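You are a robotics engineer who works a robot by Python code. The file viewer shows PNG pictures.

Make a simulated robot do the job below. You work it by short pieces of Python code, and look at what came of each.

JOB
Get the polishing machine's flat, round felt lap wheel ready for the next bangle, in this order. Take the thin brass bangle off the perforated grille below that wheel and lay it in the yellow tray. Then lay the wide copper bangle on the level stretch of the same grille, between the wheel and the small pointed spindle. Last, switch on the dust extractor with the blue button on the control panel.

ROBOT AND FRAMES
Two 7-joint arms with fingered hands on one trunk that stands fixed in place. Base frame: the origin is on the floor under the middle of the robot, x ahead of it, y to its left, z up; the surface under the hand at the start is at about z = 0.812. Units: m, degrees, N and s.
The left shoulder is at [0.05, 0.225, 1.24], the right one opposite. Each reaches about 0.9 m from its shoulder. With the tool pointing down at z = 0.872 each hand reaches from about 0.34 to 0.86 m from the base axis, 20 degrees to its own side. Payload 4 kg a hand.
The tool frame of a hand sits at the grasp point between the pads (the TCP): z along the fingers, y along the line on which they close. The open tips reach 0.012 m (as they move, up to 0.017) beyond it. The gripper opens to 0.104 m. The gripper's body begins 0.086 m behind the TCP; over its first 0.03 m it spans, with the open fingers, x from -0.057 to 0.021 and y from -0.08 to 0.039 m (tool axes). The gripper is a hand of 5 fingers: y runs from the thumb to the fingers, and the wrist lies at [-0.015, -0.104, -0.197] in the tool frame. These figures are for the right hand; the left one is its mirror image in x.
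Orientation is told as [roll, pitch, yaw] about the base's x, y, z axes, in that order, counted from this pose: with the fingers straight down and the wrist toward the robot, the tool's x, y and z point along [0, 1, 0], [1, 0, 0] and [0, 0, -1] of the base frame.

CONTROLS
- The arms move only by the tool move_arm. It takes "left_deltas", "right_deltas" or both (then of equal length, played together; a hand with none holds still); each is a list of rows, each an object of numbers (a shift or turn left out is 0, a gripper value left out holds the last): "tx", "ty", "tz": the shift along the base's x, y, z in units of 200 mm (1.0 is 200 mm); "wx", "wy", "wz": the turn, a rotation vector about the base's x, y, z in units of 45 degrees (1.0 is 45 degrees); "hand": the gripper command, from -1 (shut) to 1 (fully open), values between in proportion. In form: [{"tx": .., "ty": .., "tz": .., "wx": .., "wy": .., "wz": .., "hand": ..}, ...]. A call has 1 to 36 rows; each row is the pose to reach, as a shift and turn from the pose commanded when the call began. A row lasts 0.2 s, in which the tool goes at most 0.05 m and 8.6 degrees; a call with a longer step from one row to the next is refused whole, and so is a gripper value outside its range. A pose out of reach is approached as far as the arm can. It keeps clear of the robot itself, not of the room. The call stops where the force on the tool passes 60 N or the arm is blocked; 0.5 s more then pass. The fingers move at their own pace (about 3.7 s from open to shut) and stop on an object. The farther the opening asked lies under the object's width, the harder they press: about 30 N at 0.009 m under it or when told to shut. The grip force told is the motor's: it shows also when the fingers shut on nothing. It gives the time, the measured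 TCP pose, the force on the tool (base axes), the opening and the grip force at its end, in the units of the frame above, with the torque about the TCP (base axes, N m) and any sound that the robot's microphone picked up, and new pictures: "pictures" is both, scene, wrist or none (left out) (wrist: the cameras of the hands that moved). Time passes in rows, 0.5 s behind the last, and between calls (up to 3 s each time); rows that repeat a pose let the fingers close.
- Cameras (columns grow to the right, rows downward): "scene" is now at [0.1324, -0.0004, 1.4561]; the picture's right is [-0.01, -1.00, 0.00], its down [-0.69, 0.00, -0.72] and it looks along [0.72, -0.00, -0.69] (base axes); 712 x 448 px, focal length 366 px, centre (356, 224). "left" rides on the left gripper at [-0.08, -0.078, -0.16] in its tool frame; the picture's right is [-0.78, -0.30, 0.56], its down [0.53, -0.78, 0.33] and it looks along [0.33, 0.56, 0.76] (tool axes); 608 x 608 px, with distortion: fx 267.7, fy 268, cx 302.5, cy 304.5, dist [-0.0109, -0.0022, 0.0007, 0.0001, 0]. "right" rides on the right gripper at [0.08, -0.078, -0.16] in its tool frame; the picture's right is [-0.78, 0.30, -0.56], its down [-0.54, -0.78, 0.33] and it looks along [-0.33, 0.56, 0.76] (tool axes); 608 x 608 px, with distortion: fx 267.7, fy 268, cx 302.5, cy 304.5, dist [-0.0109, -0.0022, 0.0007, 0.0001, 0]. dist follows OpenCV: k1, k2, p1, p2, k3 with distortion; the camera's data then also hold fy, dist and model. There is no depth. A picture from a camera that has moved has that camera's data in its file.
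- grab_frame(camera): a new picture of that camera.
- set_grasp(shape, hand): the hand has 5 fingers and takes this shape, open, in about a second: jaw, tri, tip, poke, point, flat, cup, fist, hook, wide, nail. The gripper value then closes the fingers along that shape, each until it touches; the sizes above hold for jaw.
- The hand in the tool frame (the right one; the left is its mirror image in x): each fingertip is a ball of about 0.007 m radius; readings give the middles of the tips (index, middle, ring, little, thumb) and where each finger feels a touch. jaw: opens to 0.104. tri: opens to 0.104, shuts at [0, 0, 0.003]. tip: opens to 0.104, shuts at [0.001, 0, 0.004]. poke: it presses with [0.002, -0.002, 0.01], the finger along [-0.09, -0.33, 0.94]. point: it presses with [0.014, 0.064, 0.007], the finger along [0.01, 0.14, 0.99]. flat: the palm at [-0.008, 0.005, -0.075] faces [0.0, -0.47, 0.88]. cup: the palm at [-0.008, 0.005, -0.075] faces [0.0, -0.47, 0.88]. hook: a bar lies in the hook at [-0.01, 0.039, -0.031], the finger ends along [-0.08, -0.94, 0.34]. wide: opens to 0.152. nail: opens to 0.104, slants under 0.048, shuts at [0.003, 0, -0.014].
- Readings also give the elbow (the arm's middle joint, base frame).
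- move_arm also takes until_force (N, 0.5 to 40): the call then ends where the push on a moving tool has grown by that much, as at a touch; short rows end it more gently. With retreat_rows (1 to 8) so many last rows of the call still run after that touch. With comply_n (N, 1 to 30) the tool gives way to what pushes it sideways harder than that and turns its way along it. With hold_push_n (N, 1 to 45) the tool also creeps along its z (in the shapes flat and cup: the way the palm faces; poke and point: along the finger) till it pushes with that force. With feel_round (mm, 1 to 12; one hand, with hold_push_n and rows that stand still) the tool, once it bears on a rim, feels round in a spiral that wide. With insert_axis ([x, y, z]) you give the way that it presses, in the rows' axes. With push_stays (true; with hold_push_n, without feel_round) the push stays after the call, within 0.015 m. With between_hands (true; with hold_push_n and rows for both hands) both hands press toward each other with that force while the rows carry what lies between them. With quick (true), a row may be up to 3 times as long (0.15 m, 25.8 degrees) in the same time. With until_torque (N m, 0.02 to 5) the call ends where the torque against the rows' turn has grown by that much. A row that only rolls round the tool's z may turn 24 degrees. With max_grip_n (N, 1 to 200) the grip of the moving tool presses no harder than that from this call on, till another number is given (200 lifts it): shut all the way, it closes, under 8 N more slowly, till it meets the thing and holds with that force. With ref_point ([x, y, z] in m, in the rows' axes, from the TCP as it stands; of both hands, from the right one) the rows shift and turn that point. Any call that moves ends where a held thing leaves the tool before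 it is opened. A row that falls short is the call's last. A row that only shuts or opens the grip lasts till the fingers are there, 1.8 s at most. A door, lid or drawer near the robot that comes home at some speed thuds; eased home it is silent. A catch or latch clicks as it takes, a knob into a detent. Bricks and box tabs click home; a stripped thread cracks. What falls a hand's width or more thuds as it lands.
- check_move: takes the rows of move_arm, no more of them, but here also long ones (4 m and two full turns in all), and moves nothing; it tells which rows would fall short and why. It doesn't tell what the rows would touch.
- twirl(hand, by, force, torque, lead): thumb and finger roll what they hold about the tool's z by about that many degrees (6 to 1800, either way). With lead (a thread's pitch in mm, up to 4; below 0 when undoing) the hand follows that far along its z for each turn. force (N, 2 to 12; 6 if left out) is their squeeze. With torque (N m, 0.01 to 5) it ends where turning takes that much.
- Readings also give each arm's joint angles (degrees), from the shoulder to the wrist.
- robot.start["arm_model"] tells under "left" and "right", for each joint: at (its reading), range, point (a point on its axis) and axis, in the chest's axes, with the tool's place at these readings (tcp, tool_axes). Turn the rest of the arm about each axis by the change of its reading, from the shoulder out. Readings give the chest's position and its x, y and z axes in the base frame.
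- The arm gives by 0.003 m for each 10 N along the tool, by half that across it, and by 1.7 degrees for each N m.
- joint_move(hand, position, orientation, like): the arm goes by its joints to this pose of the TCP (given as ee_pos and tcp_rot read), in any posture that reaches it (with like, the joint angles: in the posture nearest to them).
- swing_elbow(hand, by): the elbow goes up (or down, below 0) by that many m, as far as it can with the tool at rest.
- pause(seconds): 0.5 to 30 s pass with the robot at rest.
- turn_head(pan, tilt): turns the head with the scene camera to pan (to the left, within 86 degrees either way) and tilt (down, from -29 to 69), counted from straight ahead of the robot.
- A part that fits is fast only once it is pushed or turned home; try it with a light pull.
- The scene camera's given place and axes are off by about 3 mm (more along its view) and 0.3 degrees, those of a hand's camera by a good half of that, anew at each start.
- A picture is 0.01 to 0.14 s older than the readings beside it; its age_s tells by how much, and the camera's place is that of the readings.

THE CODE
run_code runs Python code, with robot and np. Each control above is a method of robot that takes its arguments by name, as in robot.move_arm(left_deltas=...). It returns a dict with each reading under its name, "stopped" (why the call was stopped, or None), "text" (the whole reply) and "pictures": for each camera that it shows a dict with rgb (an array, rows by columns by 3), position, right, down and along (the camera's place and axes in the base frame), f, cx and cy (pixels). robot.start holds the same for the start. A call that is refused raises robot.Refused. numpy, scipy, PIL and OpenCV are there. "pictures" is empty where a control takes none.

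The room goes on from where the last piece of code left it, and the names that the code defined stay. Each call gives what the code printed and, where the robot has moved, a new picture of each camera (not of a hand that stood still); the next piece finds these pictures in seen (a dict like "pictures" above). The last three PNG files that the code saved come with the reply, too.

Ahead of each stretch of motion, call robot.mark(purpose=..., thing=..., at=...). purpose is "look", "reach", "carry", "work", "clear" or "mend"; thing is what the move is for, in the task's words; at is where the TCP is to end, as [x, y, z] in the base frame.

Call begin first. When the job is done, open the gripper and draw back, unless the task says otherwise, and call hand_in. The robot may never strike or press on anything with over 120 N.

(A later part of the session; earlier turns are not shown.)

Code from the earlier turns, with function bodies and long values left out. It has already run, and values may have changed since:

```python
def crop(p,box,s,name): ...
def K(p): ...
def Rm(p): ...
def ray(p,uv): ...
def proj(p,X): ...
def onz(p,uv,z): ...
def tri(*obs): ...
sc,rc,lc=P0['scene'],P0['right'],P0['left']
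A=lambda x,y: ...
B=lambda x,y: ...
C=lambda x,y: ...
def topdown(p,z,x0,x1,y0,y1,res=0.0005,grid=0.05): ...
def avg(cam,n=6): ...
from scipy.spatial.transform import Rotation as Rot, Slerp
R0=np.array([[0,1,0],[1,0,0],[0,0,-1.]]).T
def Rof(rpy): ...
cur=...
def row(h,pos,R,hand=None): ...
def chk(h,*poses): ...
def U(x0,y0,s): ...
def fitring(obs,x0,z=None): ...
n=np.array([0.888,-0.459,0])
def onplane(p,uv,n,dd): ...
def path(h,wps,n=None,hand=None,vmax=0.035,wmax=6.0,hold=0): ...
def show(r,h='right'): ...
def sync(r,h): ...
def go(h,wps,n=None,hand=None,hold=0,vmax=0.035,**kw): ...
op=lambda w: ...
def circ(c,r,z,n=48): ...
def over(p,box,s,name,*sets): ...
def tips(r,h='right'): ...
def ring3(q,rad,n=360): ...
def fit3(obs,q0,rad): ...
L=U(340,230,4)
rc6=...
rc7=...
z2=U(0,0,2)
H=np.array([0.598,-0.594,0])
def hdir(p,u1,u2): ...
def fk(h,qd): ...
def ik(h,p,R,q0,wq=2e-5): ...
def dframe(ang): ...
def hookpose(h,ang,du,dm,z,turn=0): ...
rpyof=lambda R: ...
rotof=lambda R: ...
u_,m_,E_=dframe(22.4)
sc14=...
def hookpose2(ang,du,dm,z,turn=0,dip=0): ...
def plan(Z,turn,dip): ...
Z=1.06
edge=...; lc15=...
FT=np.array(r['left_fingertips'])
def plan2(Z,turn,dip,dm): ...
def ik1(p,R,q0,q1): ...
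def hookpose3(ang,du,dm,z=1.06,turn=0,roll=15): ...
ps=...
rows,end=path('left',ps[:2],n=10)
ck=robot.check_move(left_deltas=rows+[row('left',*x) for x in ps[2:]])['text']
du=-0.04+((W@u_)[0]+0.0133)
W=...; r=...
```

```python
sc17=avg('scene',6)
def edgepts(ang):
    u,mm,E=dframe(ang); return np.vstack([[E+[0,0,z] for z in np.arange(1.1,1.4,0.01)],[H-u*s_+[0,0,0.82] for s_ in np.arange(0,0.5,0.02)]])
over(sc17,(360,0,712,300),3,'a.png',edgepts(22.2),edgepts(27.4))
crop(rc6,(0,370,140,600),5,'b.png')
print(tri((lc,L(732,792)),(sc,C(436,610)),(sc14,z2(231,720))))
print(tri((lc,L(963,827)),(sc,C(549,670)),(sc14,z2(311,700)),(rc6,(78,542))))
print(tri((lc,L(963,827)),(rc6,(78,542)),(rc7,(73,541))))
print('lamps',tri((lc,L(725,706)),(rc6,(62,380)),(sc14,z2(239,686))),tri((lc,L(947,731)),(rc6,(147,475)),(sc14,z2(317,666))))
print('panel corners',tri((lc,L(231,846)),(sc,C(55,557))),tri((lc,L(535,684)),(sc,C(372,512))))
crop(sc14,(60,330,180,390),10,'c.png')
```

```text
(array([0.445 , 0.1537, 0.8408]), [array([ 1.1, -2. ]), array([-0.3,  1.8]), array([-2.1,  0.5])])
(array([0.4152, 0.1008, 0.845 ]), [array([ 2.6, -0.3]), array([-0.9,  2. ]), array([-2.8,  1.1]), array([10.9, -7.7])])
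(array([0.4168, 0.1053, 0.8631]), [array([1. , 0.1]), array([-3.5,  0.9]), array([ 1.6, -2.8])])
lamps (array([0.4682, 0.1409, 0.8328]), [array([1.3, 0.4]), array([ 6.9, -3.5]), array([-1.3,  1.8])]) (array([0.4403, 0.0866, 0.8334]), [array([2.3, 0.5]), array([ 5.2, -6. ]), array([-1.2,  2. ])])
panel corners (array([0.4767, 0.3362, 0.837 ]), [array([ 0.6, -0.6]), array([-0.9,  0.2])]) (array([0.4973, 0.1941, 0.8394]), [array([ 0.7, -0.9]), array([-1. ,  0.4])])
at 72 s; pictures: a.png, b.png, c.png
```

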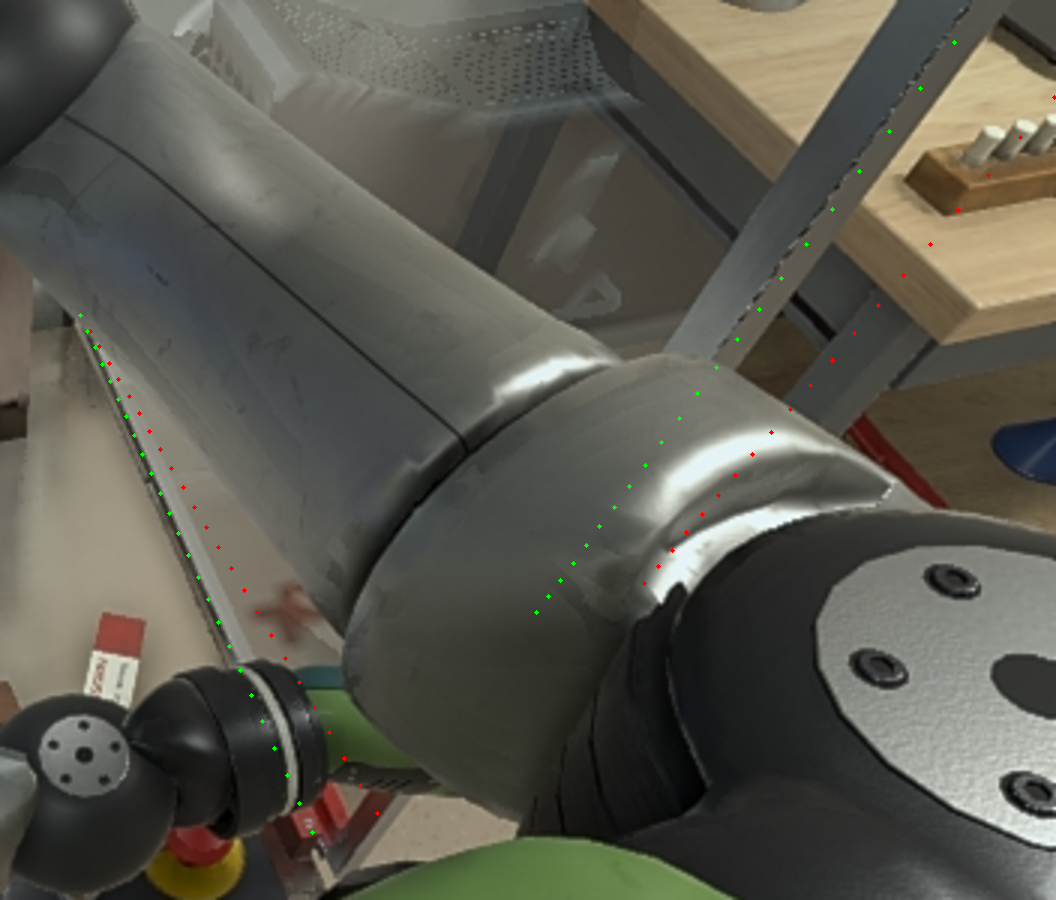

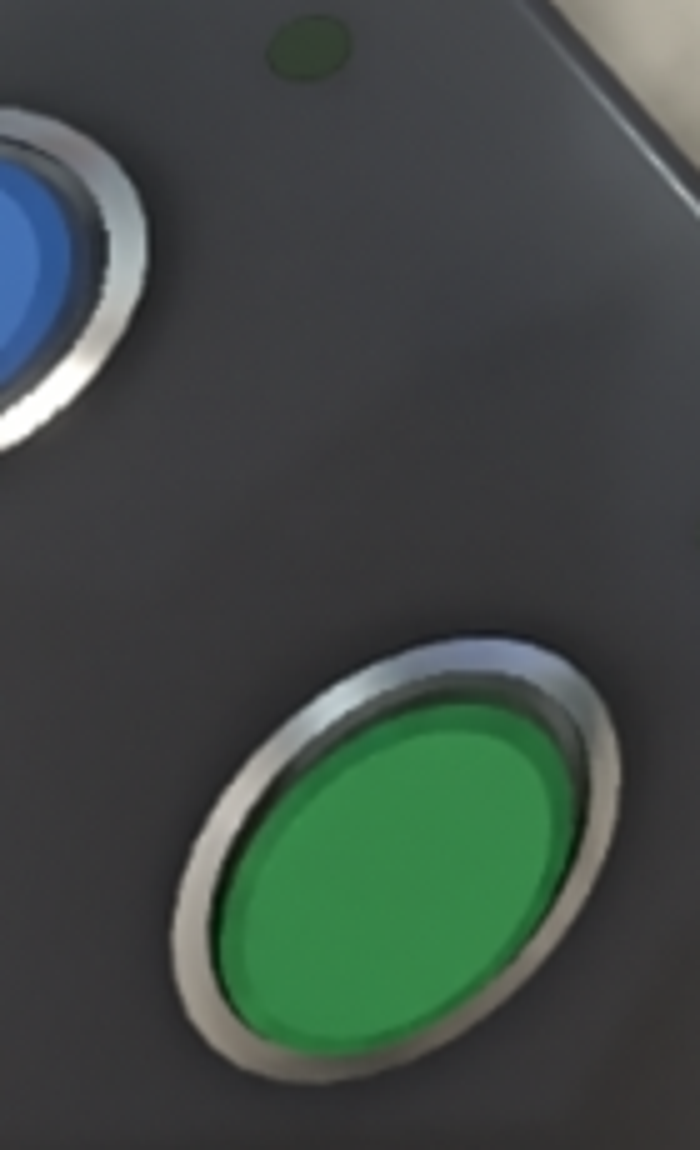

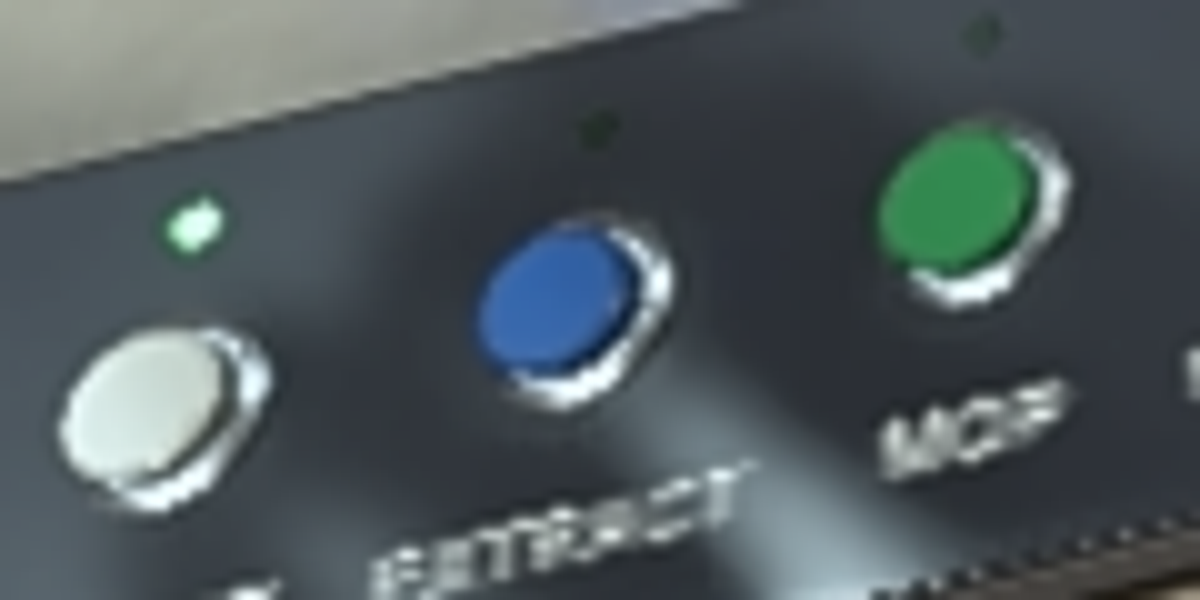

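```python
u2,m2,E2=dframe(27.4)
cur['left']=(np.array(r['left_ee_pos']),Rof(r['left_tcp_rot']))
p0,Rc=cur['left']
w1=[(p0-0.02*u2+0.002*m2,Rc),(p0-0.022*u2+0.065*m2,Rc),(p0-0.005*u2+0.10*m2,Rc)]
qa,_=ik('left',w1[-1][0],Rc.as_matrix()@R0,np.array(r['left_joint angles']))
Bt=np.array([0.443,0.153,0.848]); rpB=[0,0,-25]
qb,er=ik('left',Bt+[0,0,0.085],Rof(rpB).as_matrix()@R0,np.array([50,30,-70,115,0,-80,0.])); print(qa,qb,er)
mids=[]
for s_ in (0.25,0.5,0.75):
    p,R,pts=fk('left',qa+(qb-qa)*s_); mids.append((p,rotof(R))); print(p,rpyof(R).round(),'cam',p+R@[-0.08,-0.078,-0.16],'elbow',pts[3],'n',round(p@n,3))
w2=mids+[(Bt+[0,0,0.085],Rof(rpB))]
rows,end=path('left',w1+w2,n=32)
def steps(rows):
    Pp=np.array([[0,0,0]]+[[x['tx'],x['ty'],x['tz']] for x in rows])*0.2
    Rr=Rot.from_rotvec(np.array([[0,0,0]]+[[x['wx'],x['wy'],x['wz']] for x in rows])*45,degrees=True)
    return np.linalg.norm(np.diff(Pp,axis=0),axis=1).max(),np.degrees((Rr[1:]*Rr[:-1].inv()).magnitude()).max(),Pp,Rr
st,an,Pp,Rr=steps(rows); print(st,an)
for i in range(11):
    W=p0+Pp[i]+FT@((Rr[i]*Rc).as_matrix()@R0).T-E2; print(i,(W@u2).round(3),(W@m2).round(3))
print(robot.check_move(left_deltas=rows)['text'])
```

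```text
[  81.0175   -3.6039 -114.0604  111.7189  -89.8438  -18.3905   58.6783] [ 31.2563  49.5153 -44.5007 130.1645  38.4646 -76.673   35.5118] 8.995605661145661e-06
[ 0.356  -0.2656  1.1474] [  92.  -29. -137.] cam [ 0.2676 -0.1324  1.0356] elbow [0.3741 0.2637 1.1098] n 0.438
[ 0.4982 -0.1329  1.1049] [ 51. -48. -83.] cam [ 0.3145 -0.0748  1.0735] elbow [0.3267 0.3429 1.0584] n 0.503
[0.5245 0.0242 1.0027] [ 14. -29. -38.] cam [0.3472 0.0165 1.0838] elbow [0.2597 0.4171 1.0341] n 0.455
0.04416489286375175 10.931612841156943
0 [ 0.001 -0.004 -0.007 -0.013 -0.016] [-0.042 -0.051 -0.042 -0.024 -0.031]
1 [-0.003 -0.008 -0.011 -0.017 -0.02 ] [-0.042 -0.051 -0.043 -0.025 -0.032]
2 [-0.014 -0.019 -0.022 -0.028 -0.031] [-0.043 -0.051 -0.043 -0.025 -0.032]
3 [-0.021 -0.026 -0.029 -0.035 -0.038] [-0.035 -0.043 -0.035 -0.017 -0.024]
4 [-0.024 -0.028 -0.031 -0.037 -0.04 ] [-0.015 -0.023 -0.015  0.003 -0.004]
5 [-0.023 -0.027 -0.03  -0.036 -0.039] [0.014 0.005 0.013 0.031 0.024]
6 [-0.014 -0.018 -0.021 -0.027 -0.03 ] [0.043 0.034 0.043 0.061 0.053]
7 [ 0.003 -0.001 -0.004 -0.01  -0.014] [0.066 0.058 0.066 0.084 0.077]
8 [0.02  0.016 0.013 0.007 0.002] [0.083 0.075 0.084 0.102 0.092]
9 [0.038 0.035 0.033 0.027 0.017] [0.097 0.09  0.1   0.119 0.102]
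10 [0.056 0.056 0.054 0.048 0.031] [0.109 0.103 0.114 0.134 0.108]
left hand would fall short: row 11, 12, 13, 14, 15, 16 (row 11: the arm would meet the other arm; short by 0.004 m and 1.0 degrees; another posture of the arm reaches the last pose)
left fingertips at the last pose, as now bent (base frame): [[0.469, 0.132, 0.95], [0.481, 0.147, 0.944], [0.483, 0.165, 0.95], [0.481, 0.186, 0.964], [0.465, 0.087, 0.976]]
at 72 s; pictures: scene
```

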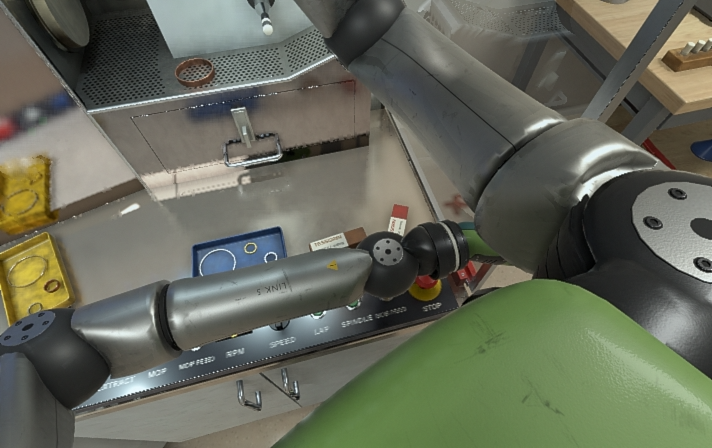

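```python
w2=[([0.345,-0.25,1.045],mids[0][1]),([0.47,-0.125,1.03],mids[1][1]),([0.495,0.025,0.985],mids[2][1]),(Bt+[0,0,0.085],Rof(rpB))]
def path2(h,wps,n,ramp=0.18):
    from scipy.interpolate import PchipInterpolator
    ps=np.array([cur[h][0]]+[np.array(w[0],float) for w in wps]); Rs=[cur[h][1]]+[w[1] for w in wps]
    rv=np.array([(R*Rs[0].inv()).as_rotvec(degrees=True) for R in Rs])
    s=np.r_[0,np.cumsum(np.maximum(np.linalg.norm(np.diff(ps,axis=0),axis=1)/0.03,np.linalg.norm(np.diff(rv,axis=0),axis=1)/6))]
    t=(np.arange(n)+.5)/n; v_=np.minimum(1,np.minimum(t,1-t)/ramp); uu=np.cumsum(v_)/v_.sum()*s[-1]
    return [row(h,q[:3],Rot.from_rotvec(q[3:],degrees=True)*Rs[0]) for q in PchipInterpolator(s,np.hstack([ps,rv]))(uu)],(ps[-1],Rs[-1])
rows,end=path2('left',w1+w2,35)
st,an,Pp,Rr=steps(rows); print(st,an)
clr=[]
for i in range(12):
    W=p0+Pp[i]+FT@((Rr[i]*Rc).as_matrix()@R0).T-E2; print(i,(W@u2).round(3)[0],(W@m2).round(3)[0])
ck=robot.check_move(left_deltas=rows)['text']; print(ck)
if ck.startswith('every') and an<8.6 and st<0.05:
    robot.mark(purpose="reach",thing="blue button",at=list(end[0]))
    r=robot.move_arm(left_deltas=rows); cur['left']=end; show(r,'left')
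```

```text
0.032176549730943825 9.050359923027914
0 0.001 -0.042
1 -0.003 -0.042
2 -0.012 -0.043
3 -0.02 -0.037
4 -0.024 -0.02
5 -0.023 0.007
6 -0.016 0.036
7 0.0 0.064
8 0.015 0.083
9 0.03 0.098
10 0.045 0.11
11 0.06 0.121
every row is in reach
left fingertips at the last pose, as now bent (base frame): [[0.469, 0.132, 0.95], [0.481, 0.147, 0.944], [0.483, 0.165, 0.95], [0.481, 0.186, 0.964], [0.465, 0.087, 0.976]]
at 72 s; pictures: scene
```

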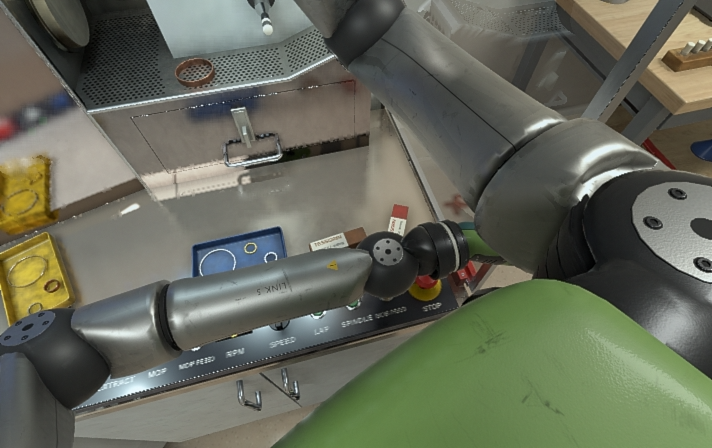

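```python
rows,end=path2('left',w1+w2,36,ramp=0.14)
st,an,Pp,Rr=steps(rows); print(st,an)
ck=robot.check_move(left_deltas=rows)['text']
if ck.startswith('every') and an<8.6 and st<0.05:
    robot.mark(purpose="reach",thing="blue button",at=list(end[0]))
    r=robot.move_arm(left_deltas=rows); cur['left']=end; show(r,'left')
    if not r['stopped']:
        r=robot.set_grasp(shape='poke',hand='left'); show(r,'left')
        lc18=avg('left',4)
        over(lc18,(200,200,500,500),3,'a.png',circ(Bt,0.012,Bt[2],16),tips(r,'left'))
```

```text
0.032154248793251856 8.39587317580885
stopped: None
clock: 79.9
left_ee_pos: [0.4432, 0.1543, 0.9355]
left_tcp_rot: [0.2, -0.3, -25.0]
left_wrist_force: [0.5, 0.0, 0.9]
left_moment: [0.02, -0.02, 0.04]
left_opening: 0.0398
left_grip_force: 0.1
left_shape: hook
left_fingertips: [[-0.0081, 0.0328, -0.0166], [0.0108, 0.038, -0.0102], [0.0277, 0.0315, -0.0161], [0.0461, 0.021, -0.0311], [-0.0491, 0.0486, -0.041]]
left_joint angles: [12.7, 24.7, -17.4, 130.3, 28.0, -93.3, 10.1]
left_elbow: [0.1385, 0.3665, 0.933]
left joints allow a turn about the tool's z of: [220.0, -70.0]
stopped: None
clock: 81.5
left_ee_pos: [0.4435, 0.1541, 0.9356]
left_tcp_rot: [0.4, -0.4, -25.1]
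left_wrist_force: [0.1, 0.4, -0.5]
left_moment: [0.0, 0.0, 0.0]
left_opening: 0.0002
left_grip_force: 0.0
left_shape: poke
left_fingertips: [[-0.0023, 0.0044, 0.0038], [0.0095, -0.0041, -0.0438], [0.0252, -0.0069, -0.0509], [0.0379, -0.0084, -0.056], [-0.011, 0.0006, -0.0396]]
left_joint angles: [12.7, 24.7, -17.4, 130.3, 28.0, -93.3, 10.1]
left_elbow: [0.1385, 0.3665, 0.933]
at 81 s; pictures: scene, left, a.png
```

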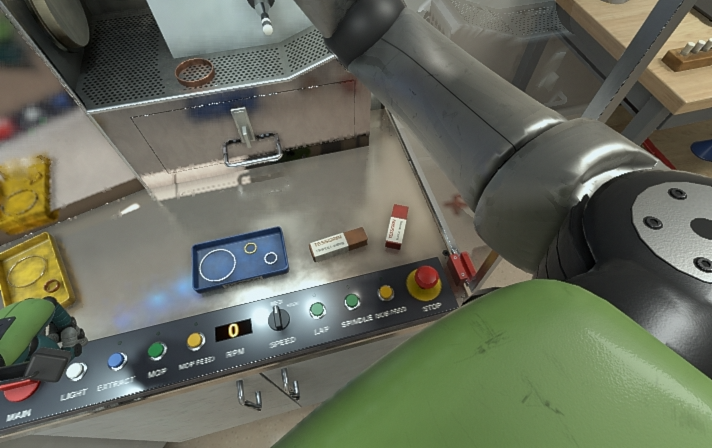

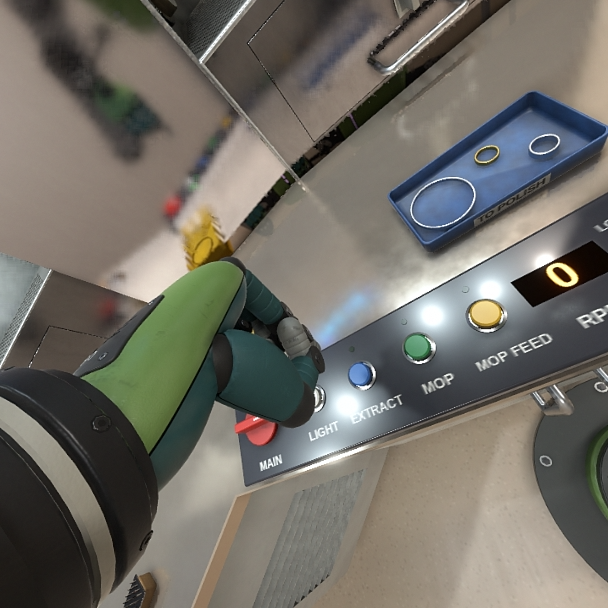

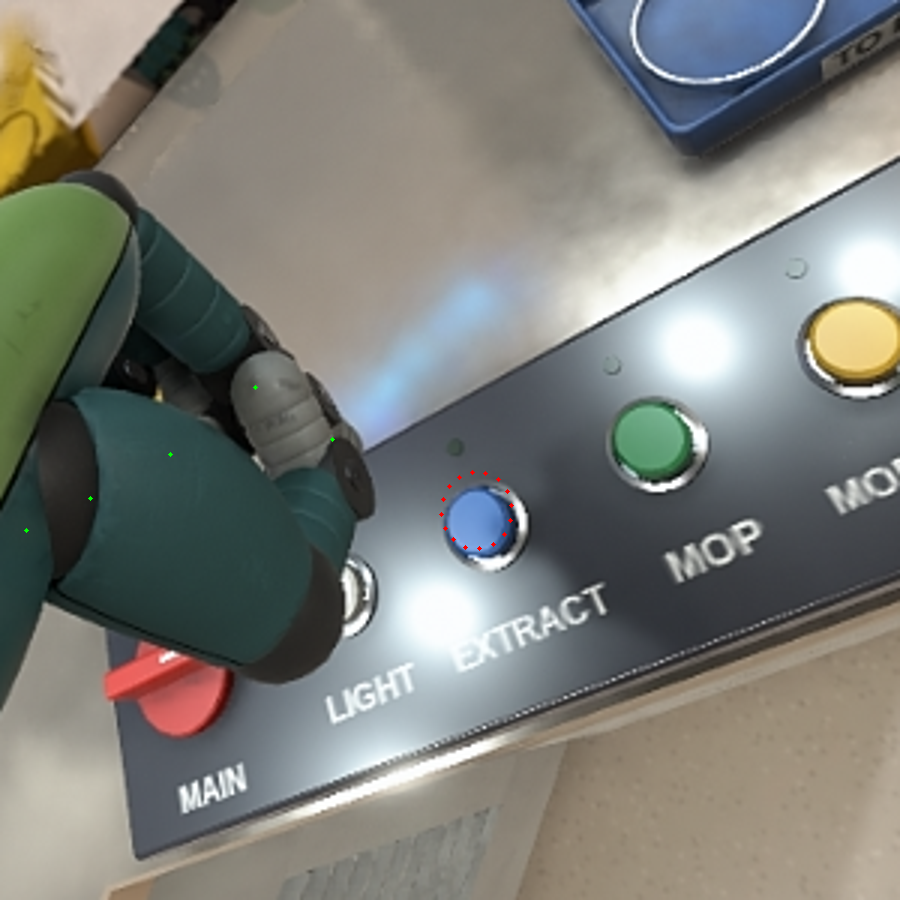

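```python
y3=U(200,200,3)
X,er=tri((lc,L(732,792)),(lc18,y3(475,520))); print(X,er)
X2,er=tri((lc,L(732,792)),(lc18,y3(475,520)),(sc,C(436,610))); print(X2,er)
Bp=(X+X2)/2
off=(Rof(rpB).as_matrix()@R0)@np.array([-0.0023,0.003,0.0108])
tp=Bp-off; print(tp)
if np.linalg.norm(Bp-Bt)<0.012:
    robot.mark(purpose="work",thing="blue button",at=list(tp-[0,0,0.003]))
    r=go('left',[(tp+[0,0,0.014],rpB)],n=6)
    dn=[{'tz':-0.003*i/0.2} for i in range(1,11)]
    up=[{'tz':(-0.030+d_)/0.2} for d_ in (0.008,0.03,0.06,0.08)]
    r=robot.move_arm(left_deltas=dn+up,until_force=8,retreat_rows=4,pictures='both'); show(r,'left'); sync(r,'left')
    crop(r['pictures']['left'],(200,200,608,500),3,'a.png')
    crop(r['pictures']['scene'],(0,240,500,440),3,'b.png')
```

```text
[0.4432 0.1565 0.843 ] [array([ 0., -0.]), array([-0.,  0.])]
[0.444  0.1551 0.8448] [array([ 0.7, -0.9]), array([-0.5, -1.9]), array([-1.6,  1.3])]
[0.4418 0.1591 0.8547]
stopped: None
clock: 83.1
left_ee_pos: [0.4396, 0.159, 0.8687]
left_tcp_rot: [0.3, -0.3, -25.1]
left_wrist_force: [0.3, -0.6, -0.3]
left_moment: [-0.01, -0.02, 0.01]
left_opening: 0.0002
left_grip_force: 0.0
left_shape: poke
left_fingertips: [[-0.0032, -0.0002, 0.0035], [0.0091, -0.0035, -0.0466], [0.0247, -0.0071, -0.0539], [0.0368, -0.0082, -0.0604], [-0.0056, -0.0028, -0.0407]]
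left_joint angles: [4.9, 25.8, -18.4, 125.2, 24.6, -81.2, 7.2]
left_elbow: [0.094, 0.3724, 0.9227]
left joints allow a turn about the tool's z of: [220.0, -90.0]
stopped: None
clock: 86.5
left_ee_pos: [0.4405, 0.1595, 0.9317]
left_tcp_rot: [0.6, -0.2, -24.9]
left_wrist_force: [-0.5, 0.5, 0.3]
left_moment: [0.01, 0.04, 0.02]
left_opening: 0.0002
left_grip_force: 0.1
left_shape: poke
left_fingertips: [[-0.002, -0.0004, 0.0027], [0.0091, -0.0035, -0.0466], [0.0247, -0.0071, -0.0539], [0.0368, -0.0082, -0.0604], [-0.0056, -0.0028, -0.0407]]
left_joint angles: [12.1, 26.0, -17.1, 130.6, 28.7, -92.6, 10.2]
left_elbow: [0.1365, 0.3742, 0.9345]
left joints allow a turn about the tool's z of: [220.0, -70.0]
a touch in row 9; it went on from row 11
heard: click
at 87 s; pictures: scene, left, a.png, b.png
```

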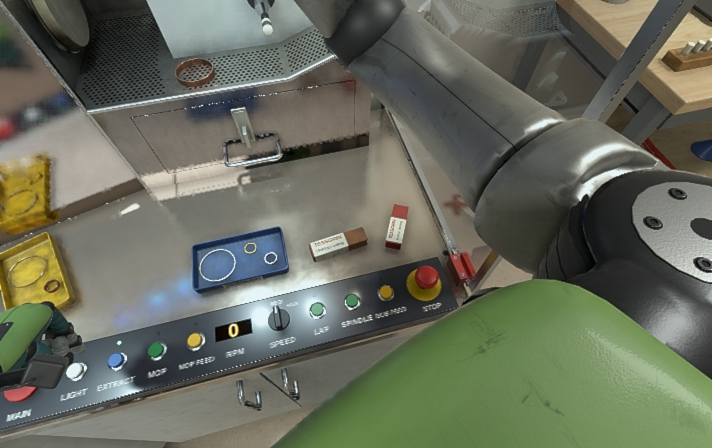

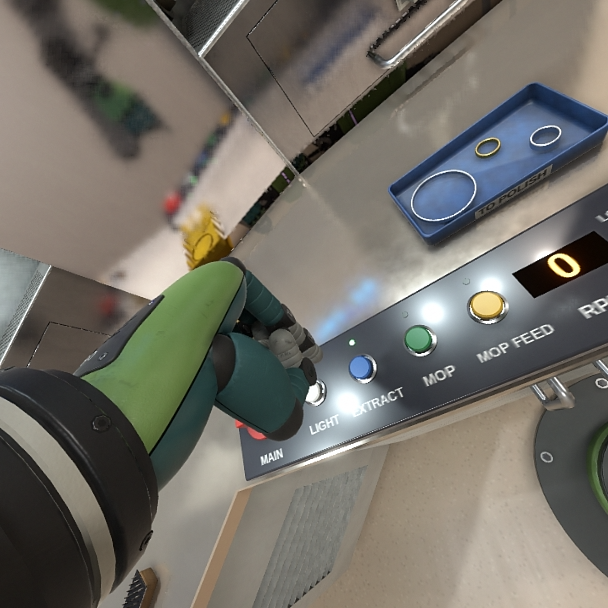

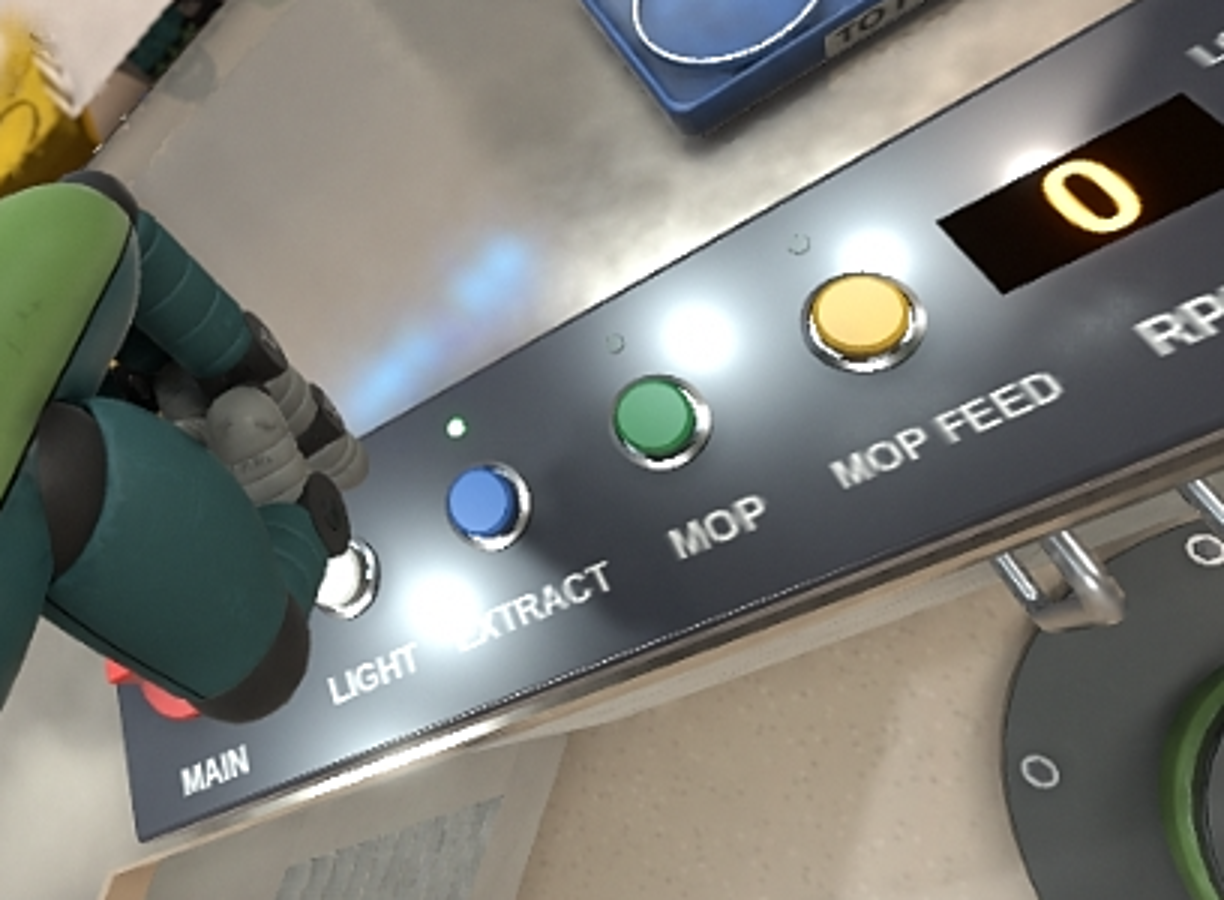

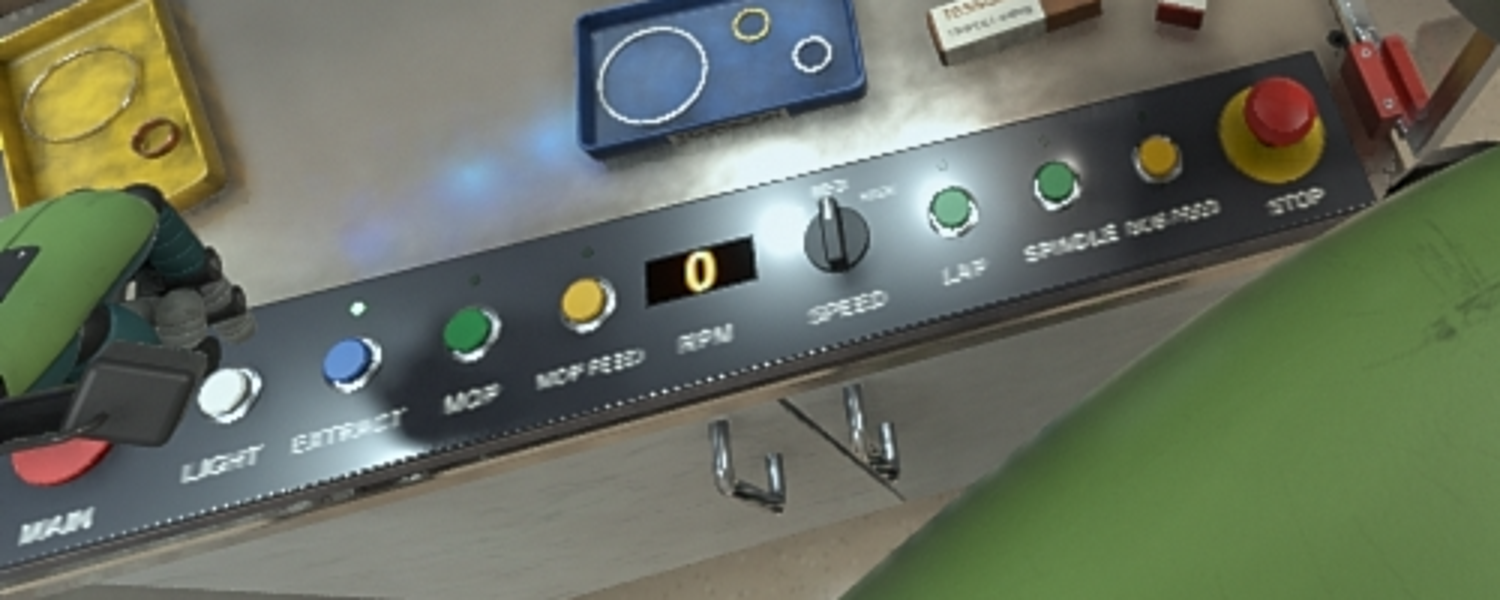

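```python
rows,end=path('left',[([0.47,0.24,1.10],[0,-12,-15])],n=10)
ck=robot.check_move(left_deltas=rows)['text']; print(ck)
if ck.startswith('every'):
    robot.mark(purpose="clear",thing="blue button",at=list(end[0]))
    r=robot.move_arm(left_deltas=rows,right_deltas=[{'hand':1}]*len(rows)); cur['left']=end; print(r['text'])
    r=robot.set_grasp(shape='jaw',hand='left'); print(r['left_opening'],r['right_opening'])
    crop(avg('scene',4),(0,0,712,448),2,'a.png')
```

```text
every row is in reach
left fingertips at the last pose, as now bent (base frame): [[0.471, 0.237, 1.097], [0.46, 0.252, 1.145], [0.46, 0.268, 1.153], [0.461, 0.28, 1.159], [0.458, 0.237, 1.14]]
clock: 88.9
left_ee_pos: [0.4697, 0.2402, 1.1011]
left_tcp_rot: [0.1, -12.0, -15.2]
left_wrist_force: [-0.5, -1.0, 0.6]
left_moment: [0.01, -0.02, 0.0]
left_opening: 0.0002
left_grip_force: 0.0
left_shape: poke
left_fingertips: [[-0.002, -0.0004, 0.0027], [0.0091, -0.0035, -0.0466], [0.0247, -0.0071, -0.0539], [0.0368, -0.0082, -0.0604], [-0.0056, -0.0028, -0.0407]]
left_joint angles: [29.0, 37.2, -3.0, 135.5, 45.4, -101.1, 21.0]
left_elbow: [0.2034, 0.4343, 1.0072]
right_ee_pos: [0.6112, -0.0972, 1.3931]
right_tcp_rot: [6.6, -35.2, 2.0]
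right_wrist_force: [-0.9, -0.1, 0.0]
right_moment: [-0.05, 0.03, -0.01]
right_opening: 0.0968
right_grip_force: 0.2
right_shape: nail
right_fingertips: [[-0.0008, 0.0565, 0.0026], [-0.008, -0.0034, -0.0471], [-0.0251, -0.0067, -0.0546], [-0.0363, -0.0078, -0.0621], [0.0002, -0.0595, 0.0019]]
right_joint angles: [82.1, 16.6, -30.3, 103.9, 25.8, -99.4, 38.1]
right_elbow: [0.3862, -0.3164, 1.2093]
left joints allow a turn about the tool's z of: [220.0, -110.0]
right joints allow a turn about the tool's z of: [30.0, -200.0]
chest position: [0.0006, -0.0005, 1.2392]
chest axes: [[1.0, 0.0, 0.0], [0.0, 1.0, 0.0], [0.0, 0.0, 1.0]]
head pan, tilt: [-41.9, 58.0]
0.0928 0.0968
at 92 s; pictures: scene, right, left, a.png
```

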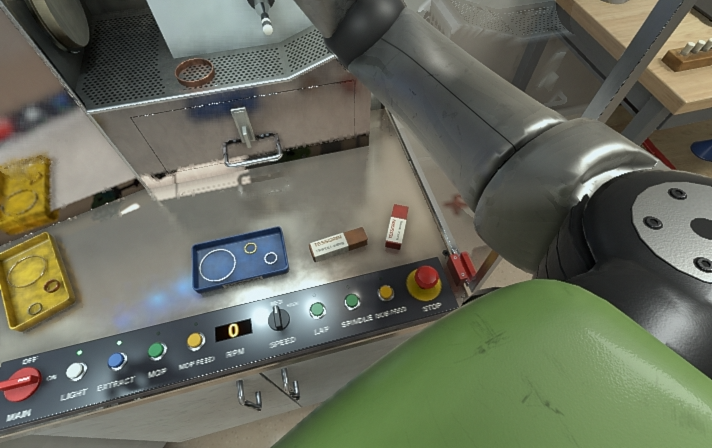

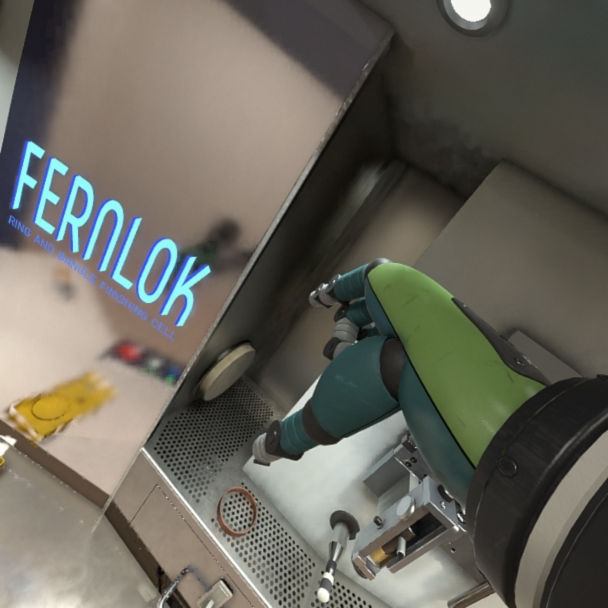

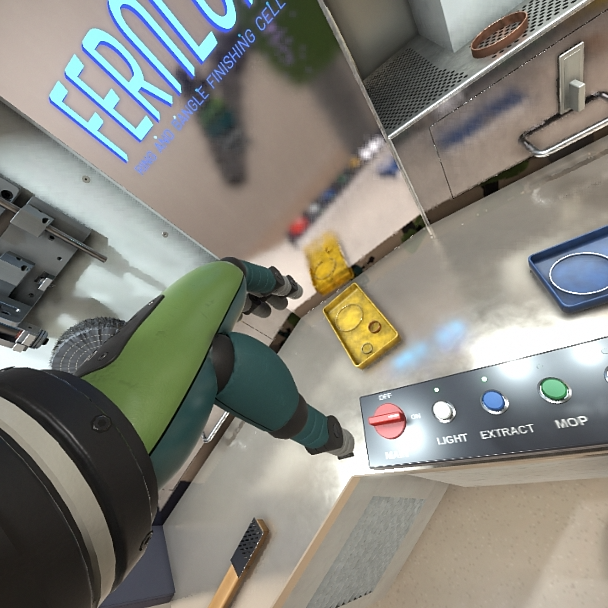

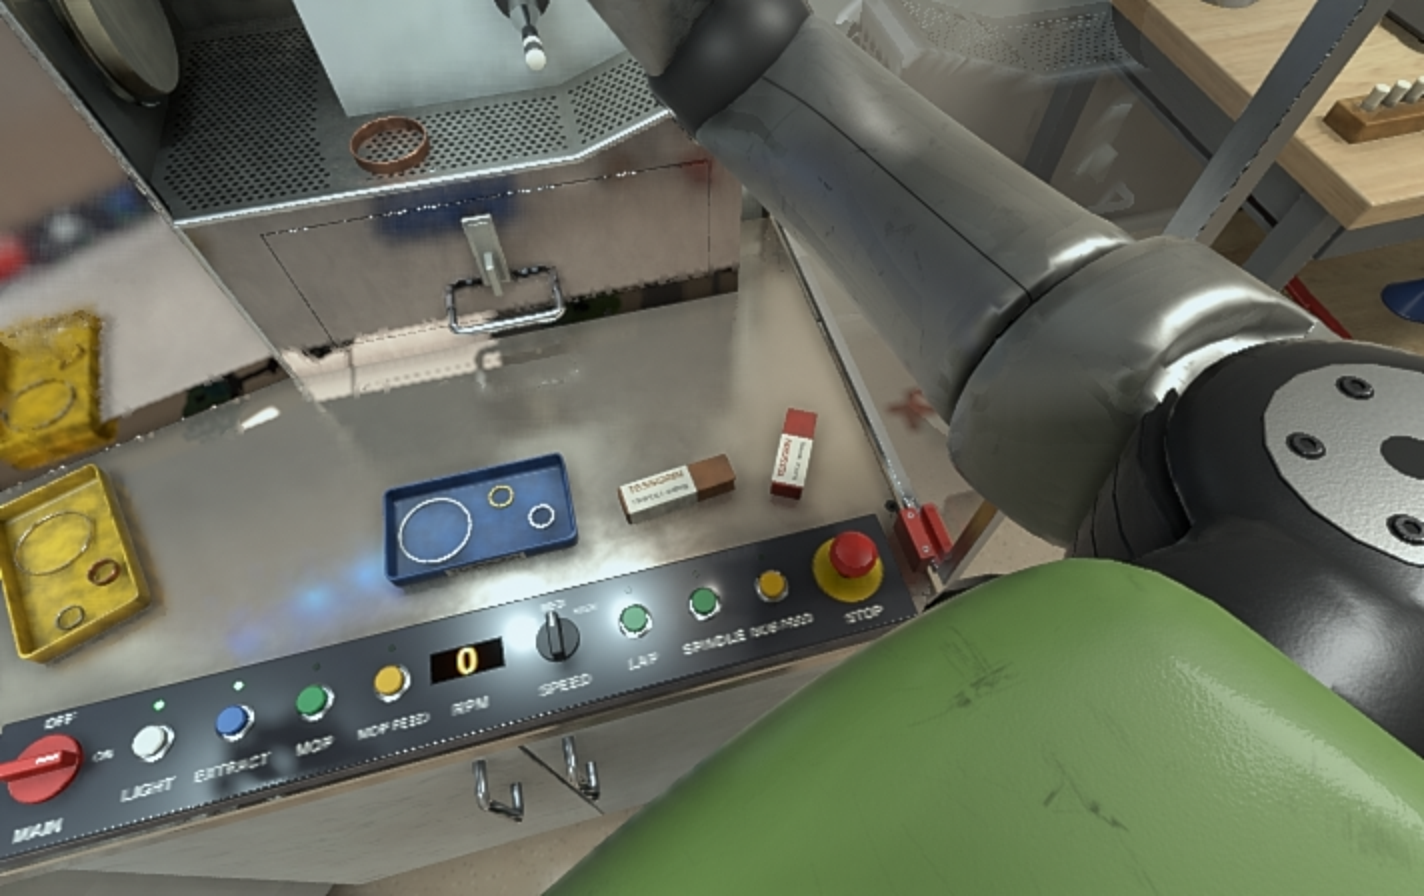

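Request:
hand_in()

```text
Handed in.
```

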